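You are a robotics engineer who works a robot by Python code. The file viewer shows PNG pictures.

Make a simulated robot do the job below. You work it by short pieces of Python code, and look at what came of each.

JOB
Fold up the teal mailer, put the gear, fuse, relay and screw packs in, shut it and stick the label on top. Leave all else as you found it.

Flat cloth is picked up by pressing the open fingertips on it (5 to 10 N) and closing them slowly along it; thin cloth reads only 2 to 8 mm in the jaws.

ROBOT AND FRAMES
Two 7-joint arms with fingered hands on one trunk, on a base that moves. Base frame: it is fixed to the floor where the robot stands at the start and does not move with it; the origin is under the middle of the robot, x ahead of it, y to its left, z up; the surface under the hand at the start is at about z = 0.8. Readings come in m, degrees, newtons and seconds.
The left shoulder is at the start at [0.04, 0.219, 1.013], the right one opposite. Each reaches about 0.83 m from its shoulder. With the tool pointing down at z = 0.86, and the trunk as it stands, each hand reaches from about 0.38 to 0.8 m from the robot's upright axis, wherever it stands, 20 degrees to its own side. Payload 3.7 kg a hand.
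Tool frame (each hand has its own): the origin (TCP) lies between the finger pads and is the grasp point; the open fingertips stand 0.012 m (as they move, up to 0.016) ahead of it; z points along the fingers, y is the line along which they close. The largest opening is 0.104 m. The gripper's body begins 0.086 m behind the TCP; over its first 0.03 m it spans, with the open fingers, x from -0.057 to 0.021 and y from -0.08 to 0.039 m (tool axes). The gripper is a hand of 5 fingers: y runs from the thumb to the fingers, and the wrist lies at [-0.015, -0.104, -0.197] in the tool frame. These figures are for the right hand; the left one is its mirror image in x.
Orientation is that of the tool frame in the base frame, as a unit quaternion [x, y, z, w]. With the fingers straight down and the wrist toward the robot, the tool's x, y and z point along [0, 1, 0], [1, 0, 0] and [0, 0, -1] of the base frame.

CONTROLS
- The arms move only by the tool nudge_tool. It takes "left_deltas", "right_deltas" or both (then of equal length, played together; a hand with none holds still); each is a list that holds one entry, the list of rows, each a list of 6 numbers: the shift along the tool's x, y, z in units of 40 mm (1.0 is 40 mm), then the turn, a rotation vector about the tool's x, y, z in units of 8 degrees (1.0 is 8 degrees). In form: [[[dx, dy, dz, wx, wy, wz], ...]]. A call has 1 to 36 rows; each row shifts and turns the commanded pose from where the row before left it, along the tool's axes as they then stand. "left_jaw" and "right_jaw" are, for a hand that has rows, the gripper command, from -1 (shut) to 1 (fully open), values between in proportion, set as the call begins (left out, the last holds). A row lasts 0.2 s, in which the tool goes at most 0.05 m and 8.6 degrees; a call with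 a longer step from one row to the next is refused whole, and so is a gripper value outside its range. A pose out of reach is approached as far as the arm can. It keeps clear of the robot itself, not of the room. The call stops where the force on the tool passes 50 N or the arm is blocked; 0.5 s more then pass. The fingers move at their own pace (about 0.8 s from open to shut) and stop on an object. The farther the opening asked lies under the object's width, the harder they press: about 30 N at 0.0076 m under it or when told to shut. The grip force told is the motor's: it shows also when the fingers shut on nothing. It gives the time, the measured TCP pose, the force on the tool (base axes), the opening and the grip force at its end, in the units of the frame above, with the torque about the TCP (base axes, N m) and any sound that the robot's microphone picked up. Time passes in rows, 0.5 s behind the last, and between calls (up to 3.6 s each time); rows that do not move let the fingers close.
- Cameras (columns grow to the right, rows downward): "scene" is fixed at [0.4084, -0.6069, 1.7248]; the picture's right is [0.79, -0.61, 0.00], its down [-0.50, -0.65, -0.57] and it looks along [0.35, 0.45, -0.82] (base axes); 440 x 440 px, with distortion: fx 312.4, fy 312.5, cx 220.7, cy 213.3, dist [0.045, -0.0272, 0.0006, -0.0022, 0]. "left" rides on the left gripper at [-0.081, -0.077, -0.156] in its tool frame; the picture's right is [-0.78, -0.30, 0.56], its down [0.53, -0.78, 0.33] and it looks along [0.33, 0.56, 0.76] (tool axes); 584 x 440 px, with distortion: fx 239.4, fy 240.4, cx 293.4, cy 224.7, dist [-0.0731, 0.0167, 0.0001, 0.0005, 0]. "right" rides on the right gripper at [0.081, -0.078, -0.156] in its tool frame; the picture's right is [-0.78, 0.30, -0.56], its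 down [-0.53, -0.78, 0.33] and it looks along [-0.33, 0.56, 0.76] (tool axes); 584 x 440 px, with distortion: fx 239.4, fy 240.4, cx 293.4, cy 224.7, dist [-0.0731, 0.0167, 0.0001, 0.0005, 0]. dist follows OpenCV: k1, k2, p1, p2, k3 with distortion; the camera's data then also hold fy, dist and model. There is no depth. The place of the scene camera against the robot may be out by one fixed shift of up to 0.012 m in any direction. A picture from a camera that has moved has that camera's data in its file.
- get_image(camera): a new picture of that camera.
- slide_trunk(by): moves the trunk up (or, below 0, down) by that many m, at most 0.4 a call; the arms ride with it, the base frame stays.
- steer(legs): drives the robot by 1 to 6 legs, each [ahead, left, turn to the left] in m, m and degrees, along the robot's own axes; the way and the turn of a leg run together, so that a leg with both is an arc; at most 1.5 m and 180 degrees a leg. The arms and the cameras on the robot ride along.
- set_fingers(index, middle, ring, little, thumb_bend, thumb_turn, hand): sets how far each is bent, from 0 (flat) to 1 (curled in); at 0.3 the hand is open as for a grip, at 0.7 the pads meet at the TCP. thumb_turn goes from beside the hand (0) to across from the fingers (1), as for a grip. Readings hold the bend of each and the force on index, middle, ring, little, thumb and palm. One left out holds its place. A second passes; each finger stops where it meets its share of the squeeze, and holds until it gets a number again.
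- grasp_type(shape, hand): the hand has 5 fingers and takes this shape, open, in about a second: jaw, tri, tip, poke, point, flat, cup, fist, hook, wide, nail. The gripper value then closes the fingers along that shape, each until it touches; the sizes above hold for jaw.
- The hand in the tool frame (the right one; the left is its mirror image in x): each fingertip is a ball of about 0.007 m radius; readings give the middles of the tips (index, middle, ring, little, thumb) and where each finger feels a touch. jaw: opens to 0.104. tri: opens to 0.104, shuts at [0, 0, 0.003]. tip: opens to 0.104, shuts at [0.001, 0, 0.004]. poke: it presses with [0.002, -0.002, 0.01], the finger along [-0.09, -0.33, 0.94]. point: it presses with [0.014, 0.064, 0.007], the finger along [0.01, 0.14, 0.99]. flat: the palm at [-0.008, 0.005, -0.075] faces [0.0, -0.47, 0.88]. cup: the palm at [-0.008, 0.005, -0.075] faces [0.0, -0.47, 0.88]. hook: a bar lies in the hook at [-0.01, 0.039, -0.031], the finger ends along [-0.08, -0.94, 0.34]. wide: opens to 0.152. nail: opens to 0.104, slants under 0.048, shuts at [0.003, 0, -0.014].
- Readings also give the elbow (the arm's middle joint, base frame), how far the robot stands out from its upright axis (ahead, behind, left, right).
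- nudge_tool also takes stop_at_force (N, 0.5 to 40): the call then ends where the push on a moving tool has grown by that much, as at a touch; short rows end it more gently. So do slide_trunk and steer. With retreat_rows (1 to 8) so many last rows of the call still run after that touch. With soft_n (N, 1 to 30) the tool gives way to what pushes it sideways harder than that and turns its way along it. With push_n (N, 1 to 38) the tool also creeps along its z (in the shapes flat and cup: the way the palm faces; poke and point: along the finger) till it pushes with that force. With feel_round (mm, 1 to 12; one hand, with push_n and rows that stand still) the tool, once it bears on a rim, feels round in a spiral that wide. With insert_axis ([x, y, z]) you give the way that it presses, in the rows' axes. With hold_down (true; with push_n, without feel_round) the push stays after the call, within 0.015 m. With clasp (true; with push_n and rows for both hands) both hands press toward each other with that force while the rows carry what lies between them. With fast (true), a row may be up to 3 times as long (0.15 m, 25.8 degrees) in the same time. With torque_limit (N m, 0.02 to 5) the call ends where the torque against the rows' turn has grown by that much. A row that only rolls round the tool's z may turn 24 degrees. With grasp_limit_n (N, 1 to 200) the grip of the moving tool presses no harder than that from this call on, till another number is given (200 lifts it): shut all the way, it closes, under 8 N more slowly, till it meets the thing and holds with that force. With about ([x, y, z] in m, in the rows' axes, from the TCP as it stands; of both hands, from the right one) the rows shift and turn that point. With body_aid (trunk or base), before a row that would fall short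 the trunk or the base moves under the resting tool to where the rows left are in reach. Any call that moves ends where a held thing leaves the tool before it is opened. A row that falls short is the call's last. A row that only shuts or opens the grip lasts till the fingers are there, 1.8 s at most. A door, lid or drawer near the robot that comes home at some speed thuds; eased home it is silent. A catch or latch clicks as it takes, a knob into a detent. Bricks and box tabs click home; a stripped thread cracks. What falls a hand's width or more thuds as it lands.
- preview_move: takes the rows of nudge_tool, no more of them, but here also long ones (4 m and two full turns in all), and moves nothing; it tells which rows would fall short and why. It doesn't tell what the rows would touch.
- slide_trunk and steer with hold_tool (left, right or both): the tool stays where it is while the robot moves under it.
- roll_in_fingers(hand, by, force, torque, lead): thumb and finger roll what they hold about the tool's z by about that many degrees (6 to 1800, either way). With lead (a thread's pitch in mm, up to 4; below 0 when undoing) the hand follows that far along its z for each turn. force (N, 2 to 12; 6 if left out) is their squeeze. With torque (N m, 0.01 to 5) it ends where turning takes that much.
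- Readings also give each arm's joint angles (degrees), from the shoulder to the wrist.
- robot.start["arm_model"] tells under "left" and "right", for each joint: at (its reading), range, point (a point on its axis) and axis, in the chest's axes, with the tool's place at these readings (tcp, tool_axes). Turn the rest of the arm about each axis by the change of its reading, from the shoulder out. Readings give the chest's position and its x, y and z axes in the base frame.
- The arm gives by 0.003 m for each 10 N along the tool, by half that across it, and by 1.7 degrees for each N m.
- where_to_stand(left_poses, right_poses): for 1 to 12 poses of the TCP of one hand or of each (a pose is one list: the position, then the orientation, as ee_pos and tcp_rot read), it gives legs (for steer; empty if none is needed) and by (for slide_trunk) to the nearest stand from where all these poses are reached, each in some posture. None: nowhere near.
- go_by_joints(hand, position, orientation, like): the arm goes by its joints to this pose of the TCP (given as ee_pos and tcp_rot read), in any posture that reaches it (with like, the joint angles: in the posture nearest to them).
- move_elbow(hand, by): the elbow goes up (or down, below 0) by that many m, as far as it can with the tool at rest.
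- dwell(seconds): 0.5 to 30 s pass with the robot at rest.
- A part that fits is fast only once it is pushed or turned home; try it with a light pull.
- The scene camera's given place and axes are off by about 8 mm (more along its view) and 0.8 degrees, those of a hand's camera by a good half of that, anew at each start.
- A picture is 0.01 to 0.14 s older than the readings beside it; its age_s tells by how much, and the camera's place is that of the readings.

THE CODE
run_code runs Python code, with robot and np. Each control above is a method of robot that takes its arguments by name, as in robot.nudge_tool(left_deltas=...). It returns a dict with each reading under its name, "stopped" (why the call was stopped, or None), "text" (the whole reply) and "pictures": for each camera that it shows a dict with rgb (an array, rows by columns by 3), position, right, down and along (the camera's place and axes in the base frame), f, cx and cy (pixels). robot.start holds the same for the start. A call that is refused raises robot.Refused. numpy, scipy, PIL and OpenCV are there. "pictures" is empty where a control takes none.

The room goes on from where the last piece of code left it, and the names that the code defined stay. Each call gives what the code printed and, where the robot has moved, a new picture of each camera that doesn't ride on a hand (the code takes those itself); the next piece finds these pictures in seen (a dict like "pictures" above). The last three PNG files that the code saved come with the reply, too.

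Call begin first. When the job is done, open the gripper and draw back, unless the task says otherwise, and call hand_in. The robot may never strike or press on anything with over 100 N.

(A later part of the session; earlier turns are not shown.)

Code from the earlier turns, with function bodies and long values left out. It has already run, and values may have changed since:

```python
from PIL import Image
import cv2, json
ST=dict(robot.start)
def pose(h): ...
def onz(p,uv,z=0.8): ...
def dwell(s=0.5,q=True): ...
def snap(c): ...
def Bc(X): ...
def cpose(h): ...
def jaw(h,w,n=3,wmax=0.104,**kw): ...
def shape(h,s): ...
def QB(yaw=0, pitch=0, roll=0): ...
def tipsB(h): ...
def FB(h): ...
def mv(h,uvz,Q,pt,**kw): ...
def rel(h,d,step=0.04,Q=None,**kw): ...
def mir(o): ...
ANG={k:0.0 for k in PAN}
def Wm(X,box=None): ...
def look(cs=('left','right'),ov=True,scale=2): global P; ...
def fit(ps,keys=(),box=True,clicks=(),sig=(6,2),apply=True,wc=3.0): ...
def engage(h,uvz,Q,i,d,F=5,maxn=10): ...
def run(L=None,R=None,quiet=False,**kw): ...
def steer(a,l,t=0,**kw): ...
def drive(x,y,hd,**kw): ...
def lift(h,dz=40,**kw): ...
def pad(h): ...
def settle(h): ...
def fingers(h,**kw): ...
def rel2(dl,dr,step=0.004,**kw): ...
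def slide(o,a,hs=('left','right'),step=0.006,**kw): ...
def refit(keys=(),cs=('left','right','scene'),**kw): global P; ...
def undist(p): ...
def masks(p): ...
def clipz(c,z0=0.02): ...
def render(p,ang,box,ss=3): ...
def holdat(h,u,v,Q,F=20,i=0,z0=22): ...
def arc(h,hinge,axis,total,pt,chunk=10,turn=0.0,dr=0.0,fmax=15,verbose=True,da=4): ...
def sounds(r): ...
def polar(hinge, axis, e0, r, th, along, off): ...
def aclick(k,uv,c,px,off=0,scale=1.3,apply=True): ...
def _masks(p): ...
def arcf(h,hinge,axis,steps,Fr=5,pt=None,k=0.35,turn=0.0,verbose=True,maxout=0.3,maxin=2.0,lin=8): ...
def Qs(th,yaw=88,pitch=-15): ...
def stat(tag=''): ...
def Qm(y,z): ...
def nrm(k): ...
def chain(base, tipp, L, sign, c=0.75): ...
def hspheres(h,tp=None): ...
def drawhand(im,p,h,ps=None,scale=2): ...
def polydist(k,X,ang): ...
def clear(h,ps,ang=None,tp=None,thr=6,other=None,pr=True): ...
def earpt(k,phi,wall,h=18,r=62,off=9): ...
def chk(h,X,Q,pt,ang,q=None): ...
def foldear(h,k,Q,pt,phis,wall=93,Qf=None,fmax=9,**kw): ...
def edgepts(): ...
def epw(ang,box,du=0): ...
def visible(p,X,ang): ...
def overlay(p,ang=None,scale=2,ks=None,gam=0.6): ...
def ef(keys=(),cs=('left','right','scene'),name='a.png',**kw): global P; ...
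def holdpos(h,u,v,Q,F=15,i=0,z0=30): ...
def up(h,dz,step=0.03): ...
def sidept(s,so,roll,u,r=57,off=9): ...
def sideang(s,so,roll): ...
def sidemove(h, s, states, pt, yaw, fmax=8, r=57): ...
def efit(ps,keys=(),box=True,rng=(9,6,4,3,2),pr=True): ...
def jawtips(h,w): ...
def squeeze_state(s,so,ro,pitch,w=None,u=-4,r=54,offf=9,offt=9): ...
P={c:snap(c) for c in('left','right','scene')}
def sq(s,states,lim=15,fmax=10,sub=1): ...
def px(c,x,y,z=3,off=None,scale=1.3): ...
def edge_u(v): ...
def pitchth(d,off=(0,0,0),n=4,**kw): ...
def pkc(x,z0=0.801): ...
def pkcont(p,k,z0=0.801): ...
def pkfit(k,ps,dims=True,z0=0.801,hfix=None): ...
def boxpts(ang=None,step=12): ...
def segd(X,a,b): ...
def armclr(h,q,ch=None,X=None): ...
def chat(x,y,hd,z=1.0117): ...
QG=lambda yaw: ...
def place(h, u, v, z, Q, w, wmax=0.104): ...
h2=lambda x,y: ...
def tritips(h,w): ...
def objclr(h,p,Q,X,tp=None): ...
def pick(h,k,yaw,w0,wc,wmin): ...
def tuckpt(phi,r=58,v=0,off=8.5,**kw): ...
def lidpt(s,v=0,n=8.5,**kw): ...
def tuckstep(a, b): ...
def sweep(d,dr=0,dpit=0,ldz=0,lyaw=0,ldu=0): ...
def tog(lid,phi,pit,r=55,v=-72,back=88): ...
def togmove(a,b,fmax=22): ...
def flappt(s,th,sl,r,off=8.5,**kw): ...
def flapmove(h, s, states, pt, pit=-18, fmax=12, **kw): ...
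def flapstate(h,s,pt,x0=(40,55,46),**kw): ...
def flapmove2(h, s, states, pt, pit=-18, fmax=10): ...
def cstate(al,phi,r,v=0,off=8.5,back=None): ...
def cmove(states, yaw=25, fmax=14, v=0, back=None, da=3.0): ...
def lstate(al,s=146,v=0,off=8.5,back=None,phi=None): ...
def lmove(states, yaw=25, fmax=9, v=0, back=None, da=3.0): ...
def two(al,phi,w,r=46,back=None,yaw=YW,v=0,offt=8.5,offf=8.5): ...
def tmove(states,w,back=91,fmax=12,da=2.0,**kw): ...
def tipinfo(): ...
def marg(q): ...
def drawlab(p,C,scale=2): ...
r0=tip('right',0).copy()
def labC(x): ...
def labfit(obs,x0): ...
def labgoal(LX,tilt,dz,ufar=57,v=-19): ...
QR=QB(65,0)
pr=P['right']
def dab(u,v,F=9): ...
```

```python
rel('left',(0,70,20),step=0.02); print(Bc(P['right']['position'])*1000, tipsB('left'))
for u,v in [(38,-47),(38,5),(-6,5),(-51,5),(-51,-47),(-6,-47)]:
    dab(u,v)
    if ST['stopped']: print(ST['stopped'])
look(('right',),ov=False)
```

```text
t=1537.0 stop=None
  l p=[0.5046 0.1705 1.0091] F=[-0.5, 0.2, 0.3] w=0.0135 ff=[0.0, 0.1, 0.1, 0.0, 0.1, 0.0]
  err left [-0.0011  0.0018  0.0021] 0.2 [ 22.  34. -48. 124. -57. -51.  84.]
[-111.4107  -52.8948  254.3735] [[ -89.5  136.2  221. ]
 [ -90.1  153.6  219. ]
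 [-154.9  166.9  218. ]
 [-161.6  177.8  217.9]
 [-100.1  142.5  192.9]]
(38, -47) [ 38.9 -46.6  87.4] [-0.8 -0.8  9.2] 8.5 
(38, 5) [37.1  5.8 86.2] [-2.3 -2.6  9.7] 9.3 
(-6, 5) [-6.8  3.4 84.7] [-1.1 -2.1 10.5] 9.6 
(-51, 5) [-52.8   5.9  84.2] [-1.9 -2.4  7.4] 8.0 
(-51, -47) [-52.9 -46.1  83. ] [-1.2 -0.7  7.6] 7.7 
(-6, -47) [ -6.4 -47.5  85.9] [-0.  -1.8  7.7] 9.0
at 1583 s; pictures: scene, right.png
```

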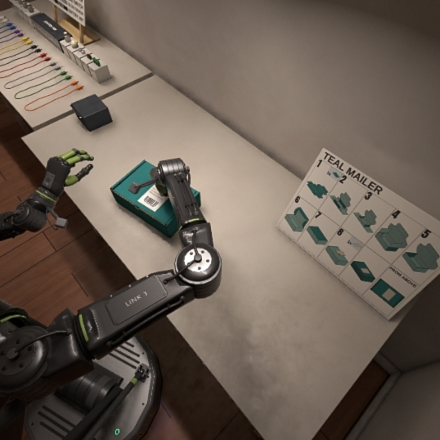

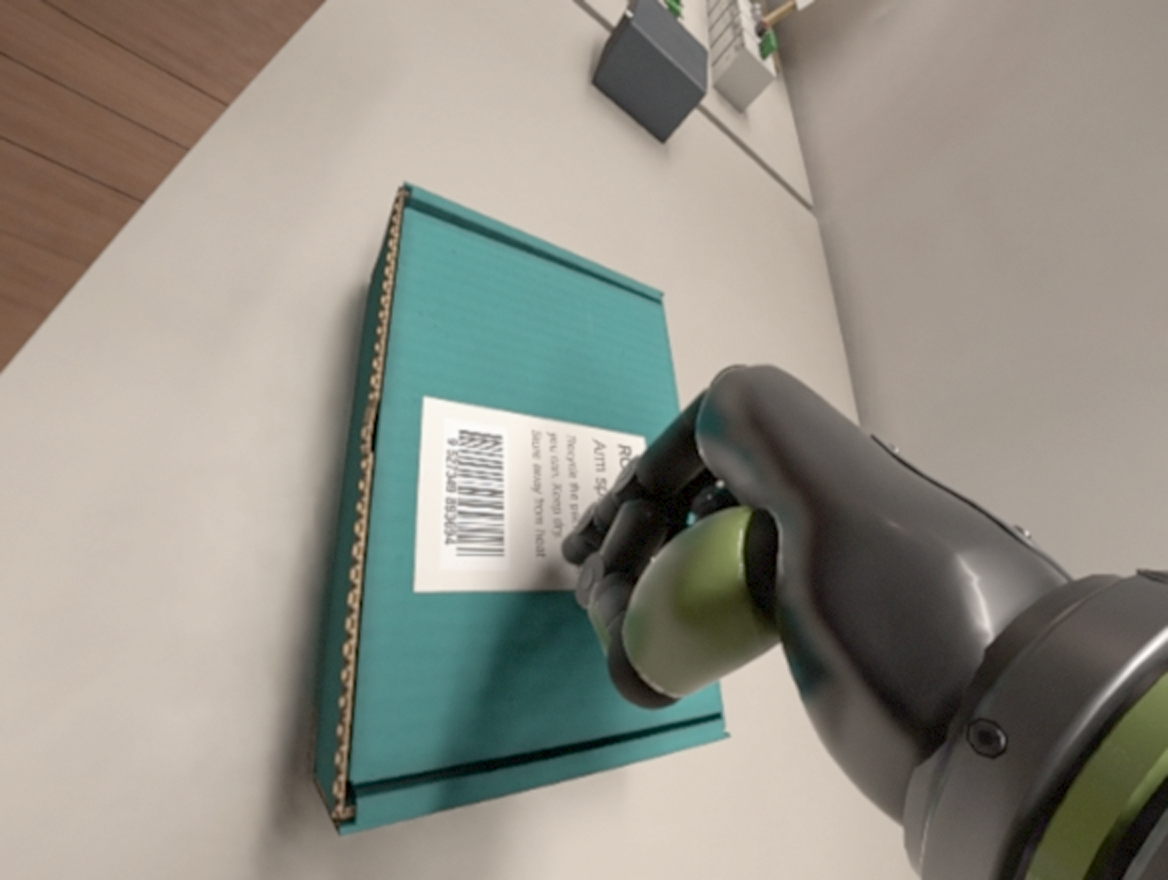

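```python
mv('right',(40,-49,96),QR,r0,step=0.02,quiet=True)
mv('right',(40,-49,80),QR,r0,step=0.0015,quiet=True,stop_at_force=4); stat('touch'); print(tipsB('right')[0])
for k in range(4):
    if FB('right')[2]>5: break
    rel('right',(0,0,-0.8),quiet=True)
stat('pressed')
for d in [(-94,0,-2.6),(0,14,0),(94,0,2.6),(0,14,0),(-94,0,-2.6)]:
    rel('right',d,step=0.006,quiet=True,stop_at_force=10); print(d,tipsB('right')[0],FB('right'),ST['stopped'] or '',sounds(ST))
    if ST['stopped']: break
look(('right',),ov=True)
```

```text
touch L [-0.1 -0.8  0.3] [0.0, 0.0, 0.1, 0.0, 0.0, 0.0] R [-1.2 -0.5  2. ] [1.9, 0.0, 0.1, 0.0, 0.0, 0.1] stopped in row 9 (right hand): the force on the tool changed by as much as was asked; the commanded pose now lies on the row's line, as far along as the tool got 
[ 40.8 -48.7  86.3]
pressed L [-0.2  0.6  0.4] [0.1, 0.0, 0.0, 0.0, 0.0, 0.0] R [ 0.1 -0.3  5.4] [5.4, 0.0, 0.0, 0.1, 0.0, 0.0]  
(-94, 0, -2.6) [-53.9 -48.9  84.4] [ 1.  -1.   6.7]  
(0, 14, 0) [-55.6 -36.9  84.7] [-0.9 -2.7  6. ]  
(94, 0, 2.6) [ 38.1 -35.6  88.8] [-0.1  1.9  2.5]  
(0, 14, 0) [ 35.9 -26.2  87.6] [ 0.7 -0.3  2.3]  
(-94, 0, -2.6) [-55.9 -21.2  84.3] [1.5 0.3 4. ]
at 1602 s; pictures: scene, right.png
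```

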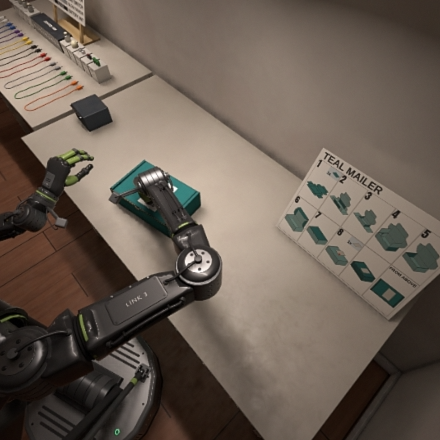

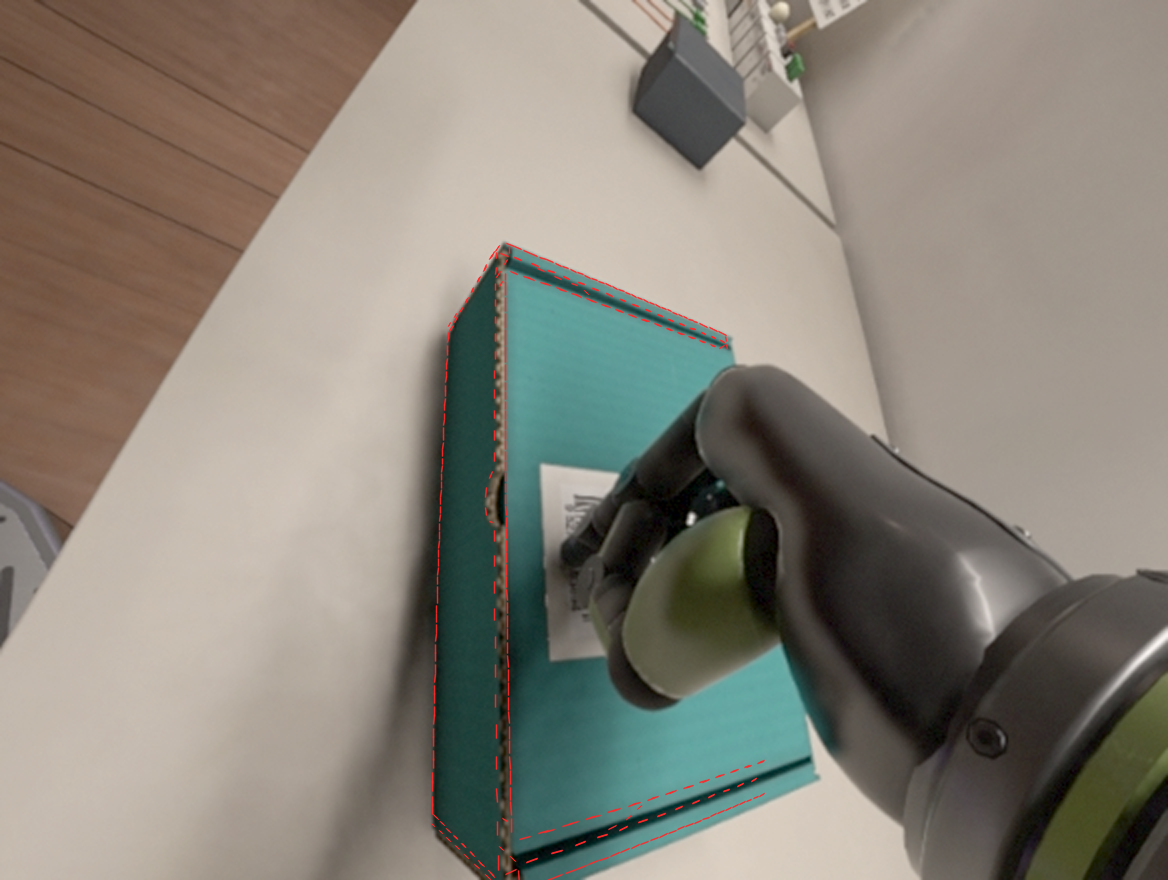

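```python
for d in [(0,14,-0.5),(94,0,1.8),(0,14,0),(-94,0,-1.8)]:
    rel('right',d,step=0.006,quiet=True,stop_at_force=10); print(d,tipsB('right')[0],FB('right'),ST['stopped'] or '',sounds(ST))
    if ST['stopped']: break
rel('right',(0,0,15),step=0.005,quiet=True)
mv('right',(50,-30,190),QR,r0,step=0.025)
look(('right',),ov=False)
```

```text
(0, 14, -0.5) [-56.5 -10.5  83.4] [ 0.4 -1.6  6.5]  
(94, 0, 1.8) [ 34.8 -14.2  86.5] [-2.7 -0.2  4.7]  
(0, 14, 0) [35.1  0.8 88.8] [ 0.6 -3.   5.8]  
(-94, 0, -1.8) [-54.3   5.9  85.1] [ 0.7 -0.5  4.7]  
t=1615.7 stop=None
  r p=[0.6963 0.0482 0.9937] F=[0.4, -0.3, -0.2] w=0.0000 ff=[0.0, 0.0, 0.0, 0.0, 0.0, 0.0]
  err right [-0.0013  0.0016 -0.    ] 0.4 [ 93.  25. -82.  59. 101. -64. -22.]
at 1616 s; pictures: scene, right.png
```

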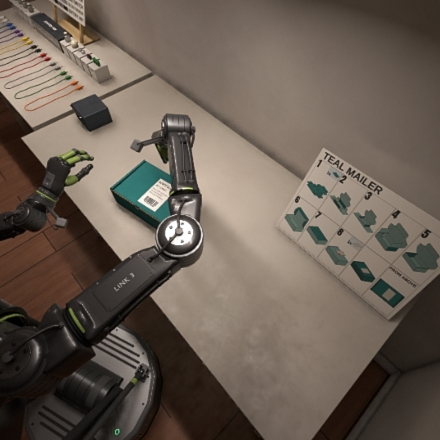

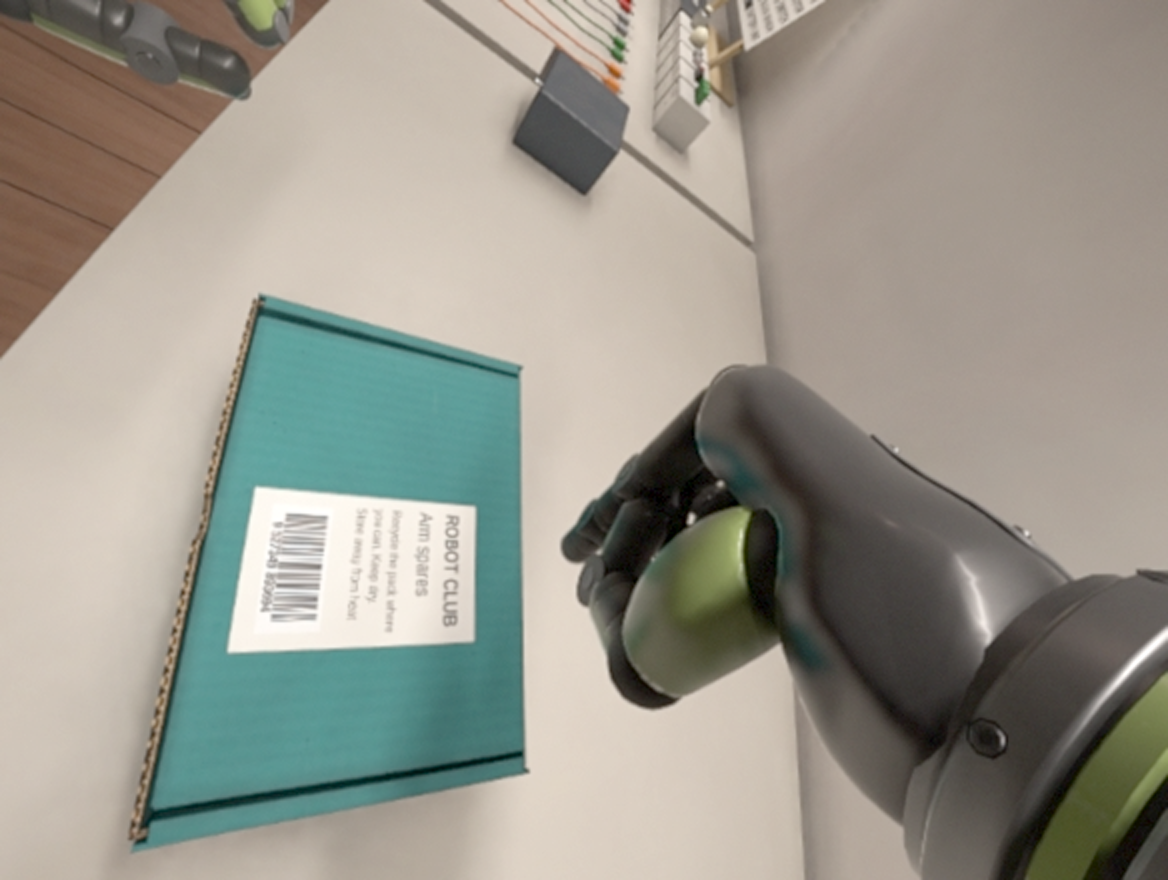

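```python
ef(['lid'],cs=('right','scene'),rng=(6,4,3,2)); tipinfo()
chk('right',(0,-150,210),QB(50,0),r0,ANG); chk('right',(-70,-240,220),QB(35,-15),r0,ANG)
mv('right',(0,-150,210),QB(50,0),r0,step=0.025)
P1=snap('right')
mv('right',(-70,-240,220),QB(35,-15),r0,step=0.025)
```

```text
efit [0.6397 0.06  ] 16.41 {'lid': '87.5±0.3'} n 610 med 0.5
alpha 1.0 tuck tip [-81.8   0.   10.2] front top inner [-83.9  50.   79.5]
[   0 -150  210] [ 95.  50. -84.  89.  93. -64.   0.] 0.0 
[ -70 -240  220] [ 91.  81. -80. 120.  79. -50.  21.] 0.0 
t=1617.5 stop=None
  r p=[ 0.6831 -0.0845  1.0128] F=[0.3, -0.2, 0.7] w=0.0000 ff=[0.0, 0.0, 0.0, 0.1, 0.0, 0.1]
  err right [-0.0004 -0.0005 -0.0009] 0.1 [ 96.  51. -85.  90.  94. -63.   0.]
t=1619.4 stop=None
  r p=[ 0.6423 -0.1921  1.0238] F=[0.9, 0.6, 0.0] w=0.0000 ff=[0.0, 0.1, 0.1, 0.0, 0.1, 0.1]
  err right [ 0.001  -0.0011  0.0001] 0.5 [ 96.  81. -85. 120.  80. -49.  20.]
at 1619 s; pictures: scene, a.png
```

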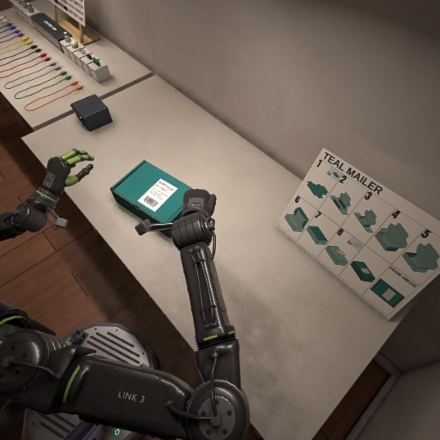

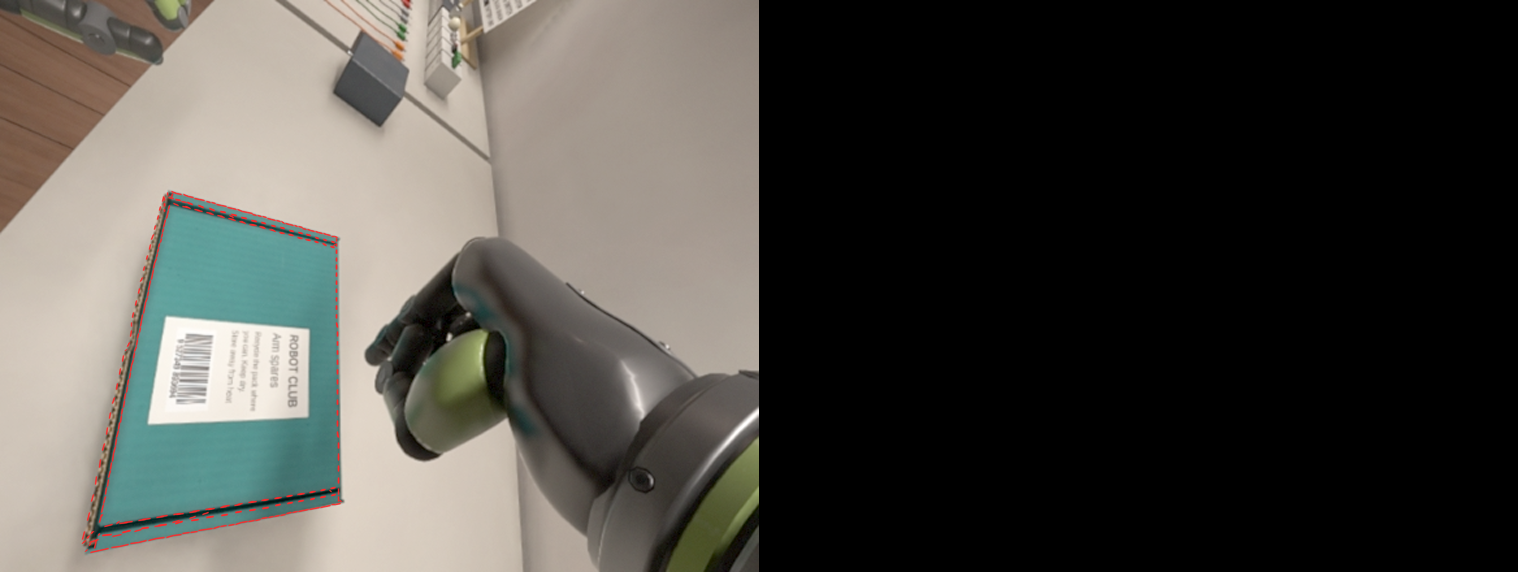

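```python
print(ST['right_elbow'],ST['left_elbow'])
shape('right','jaw'); shape('left','jaw')
jaw('right',0.104,n=2,quiet=True); jaw('left',0.104,n=2,quiet=True)
dwell(3); stat(); print(ST['left_width'],ST['right_width'])
look(ov=False)
s=snap('scene'); s0=robot.start['pictures']['scene']['rgb']
Image.fromarray(np.hstack([cv2.resize(s0,None,fx=2,fy=2,interpolation=cv2.INTER_CUBIC),cv2.resize(s['rgb'],None,fx=2,fy=2,interpolation=cv2.INTER_CUBIC)])).save('a.png')
```

```text
[0.4276, -0.5774, 1.1411] [0.0512, 0.2543, 0.8832]
 L [-0.8  0.4  0.1] [0.0, 0.0, 0.1, 0.0, 0.0, 0.1] R [ 0.1 -0.7  0.4] [0.1, 0.0, 0.0, 0.0, 0.0, 0.1]  
0.0975 0.1038
at 1630 s; pictures: scene, left.png, right.png, a.png
```

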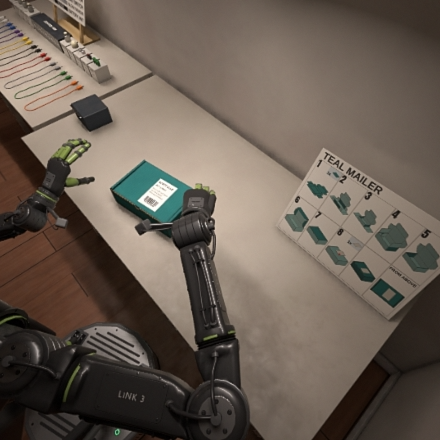

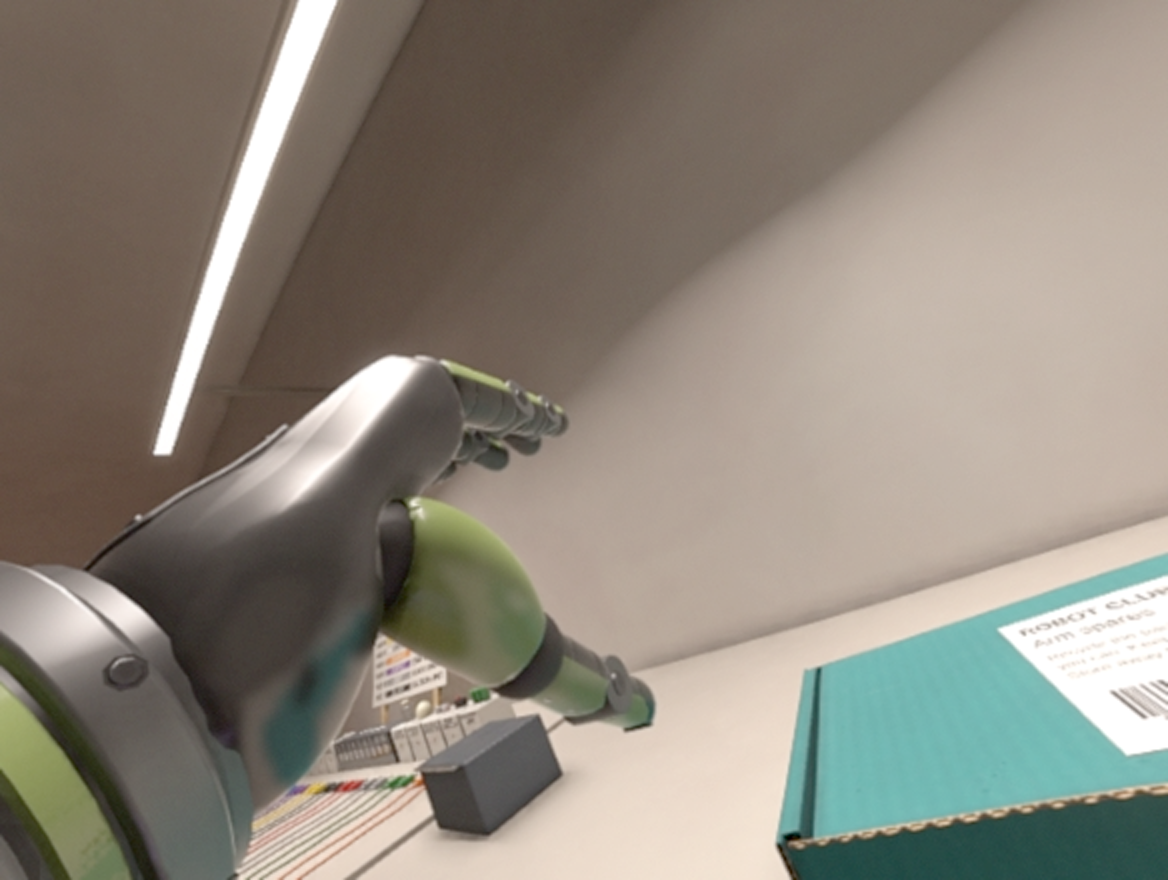

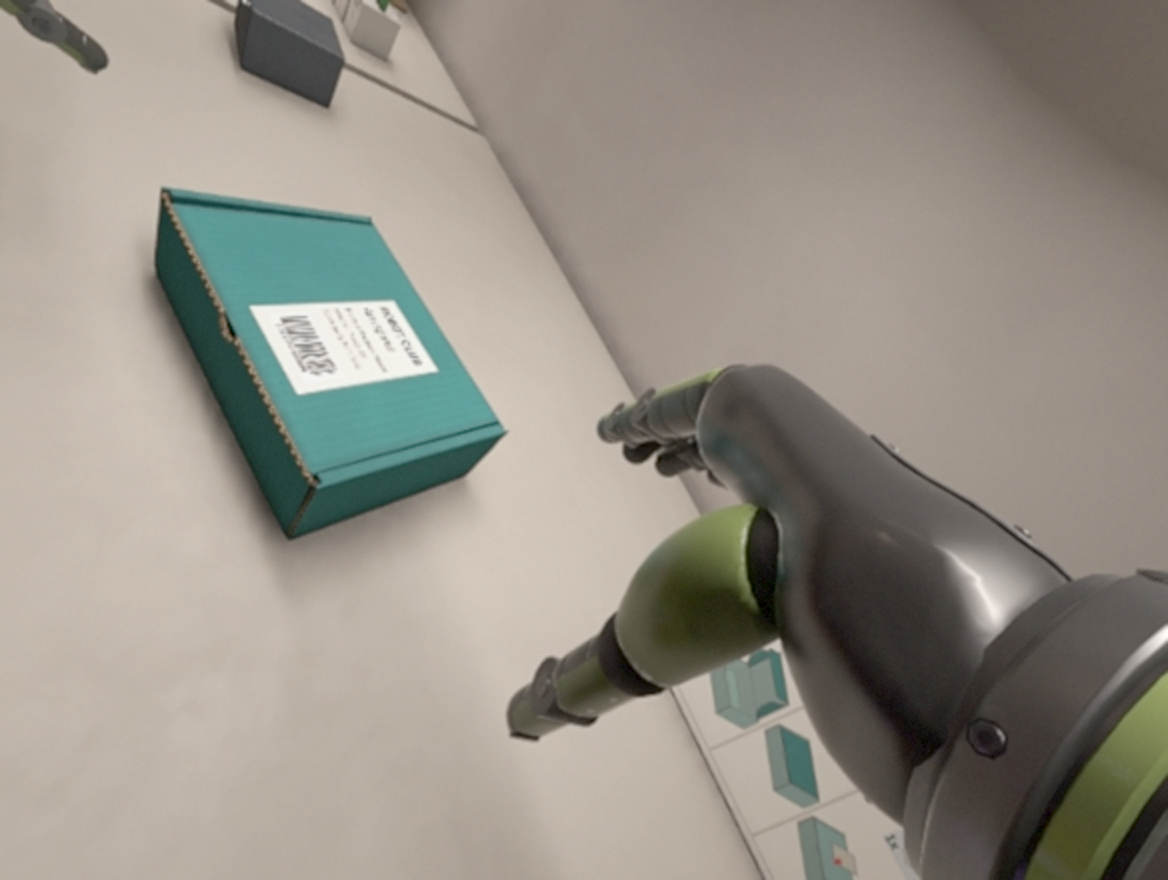

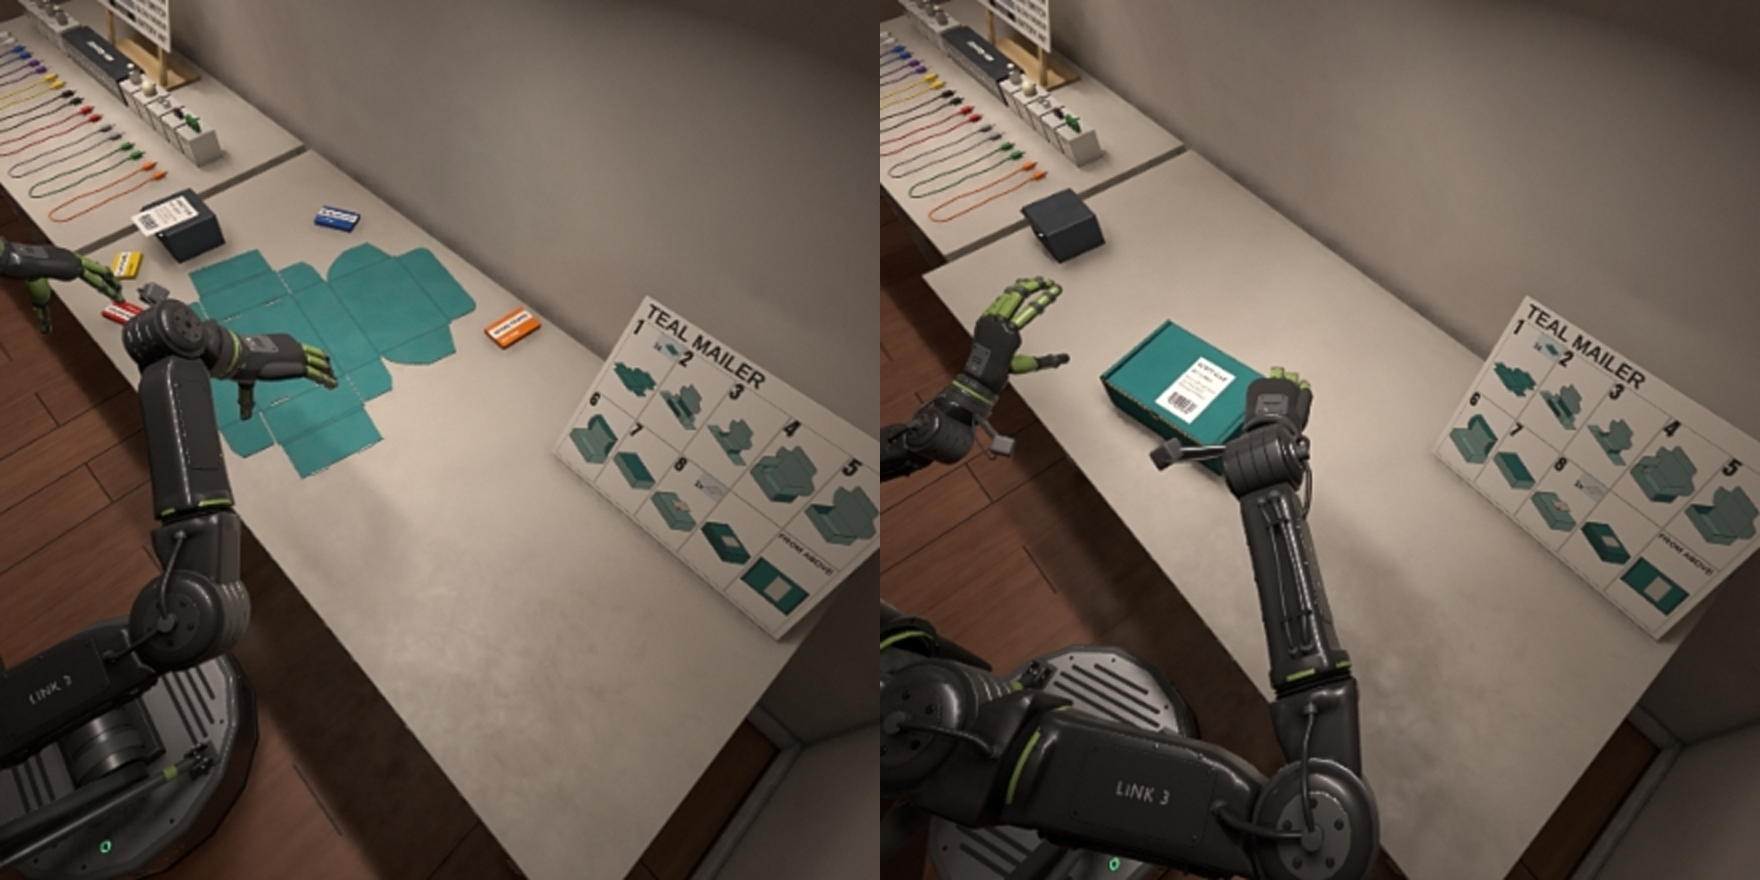

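```python
rel('left',(0,20,80),step=0.025); rel('right',(0,-15,40),step=0.025)
dwell(1); stat()
print(tipsB('left'),tipsB('right'))
look(('right',),ov=False)
```

```text
t=1632.8 stop=None
  l p=[0.4994 0.1887 1.0878] F=[0.2, 0.3, 0.1] w=0.0976 ff=[0.0, 0.0, 0.1, 0.0, 0.1, 0.0]
  err left [-0.0006  0.0009  0.0008] 0.1 [ 33.  37. -44. 132. -35. -57.  71.]
t=1633.9 stop=None
  r p=[ 0.6457 -0.2078  1.0643] F=[0.5, 0.6, 0.4] w=0.1038 ff=[0.0, 0.0, 0.0, 0.0, 0.0, 0.1]
  err right [ 0.0002 -0.0024  0.0006] 0.5 [ 99.  81. -80. 117.  87. -55.  16.]
 L [-0.5  0.4  1. ] [0.1, 0.0, 0.1, 0.0, 0.0, 0.0] R [ 0.3 -0.1 -0.2] [0.0, 0.0, 0.0, 0.0, 0.1, 0.0]  
[[ -76.   162.6  340.4]
 [ -75.8  179.8  339.7]
 [ -80.2  197.   340. ]
 [ -99.5  210.4  342.8]
 [-116.8  157.6  230.5]] [[ -26.7 -220.   274.9]
 [ -17.  -233.1  273.8]
 [  -6.8 -247.4  277.5]
 [  -4.7 -263.8  296. ]
 [-117.4 -291.1  245.4]]
at 1636 s; pictures: scene, right.png
```

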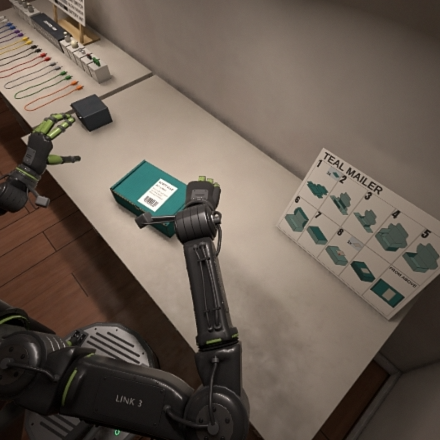

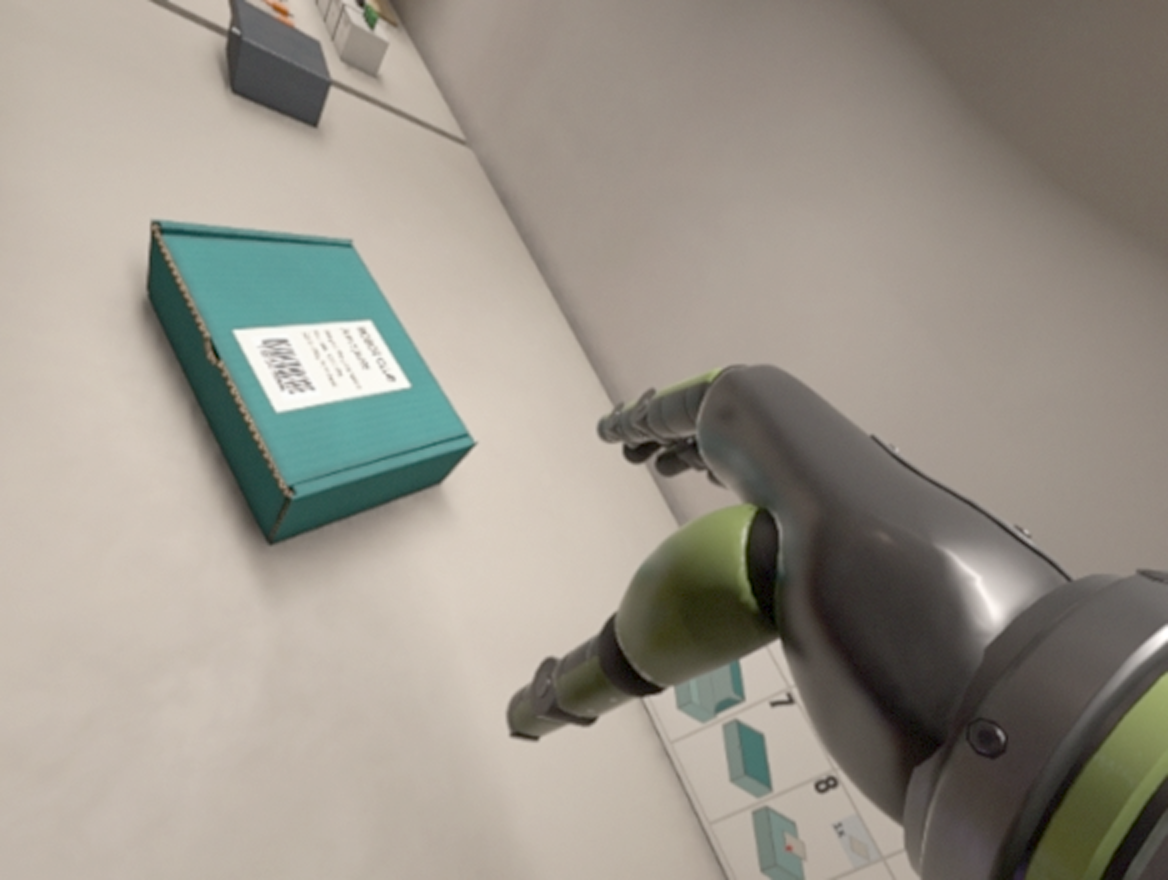

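Request:
hand_in()

```text
Handed in.
```

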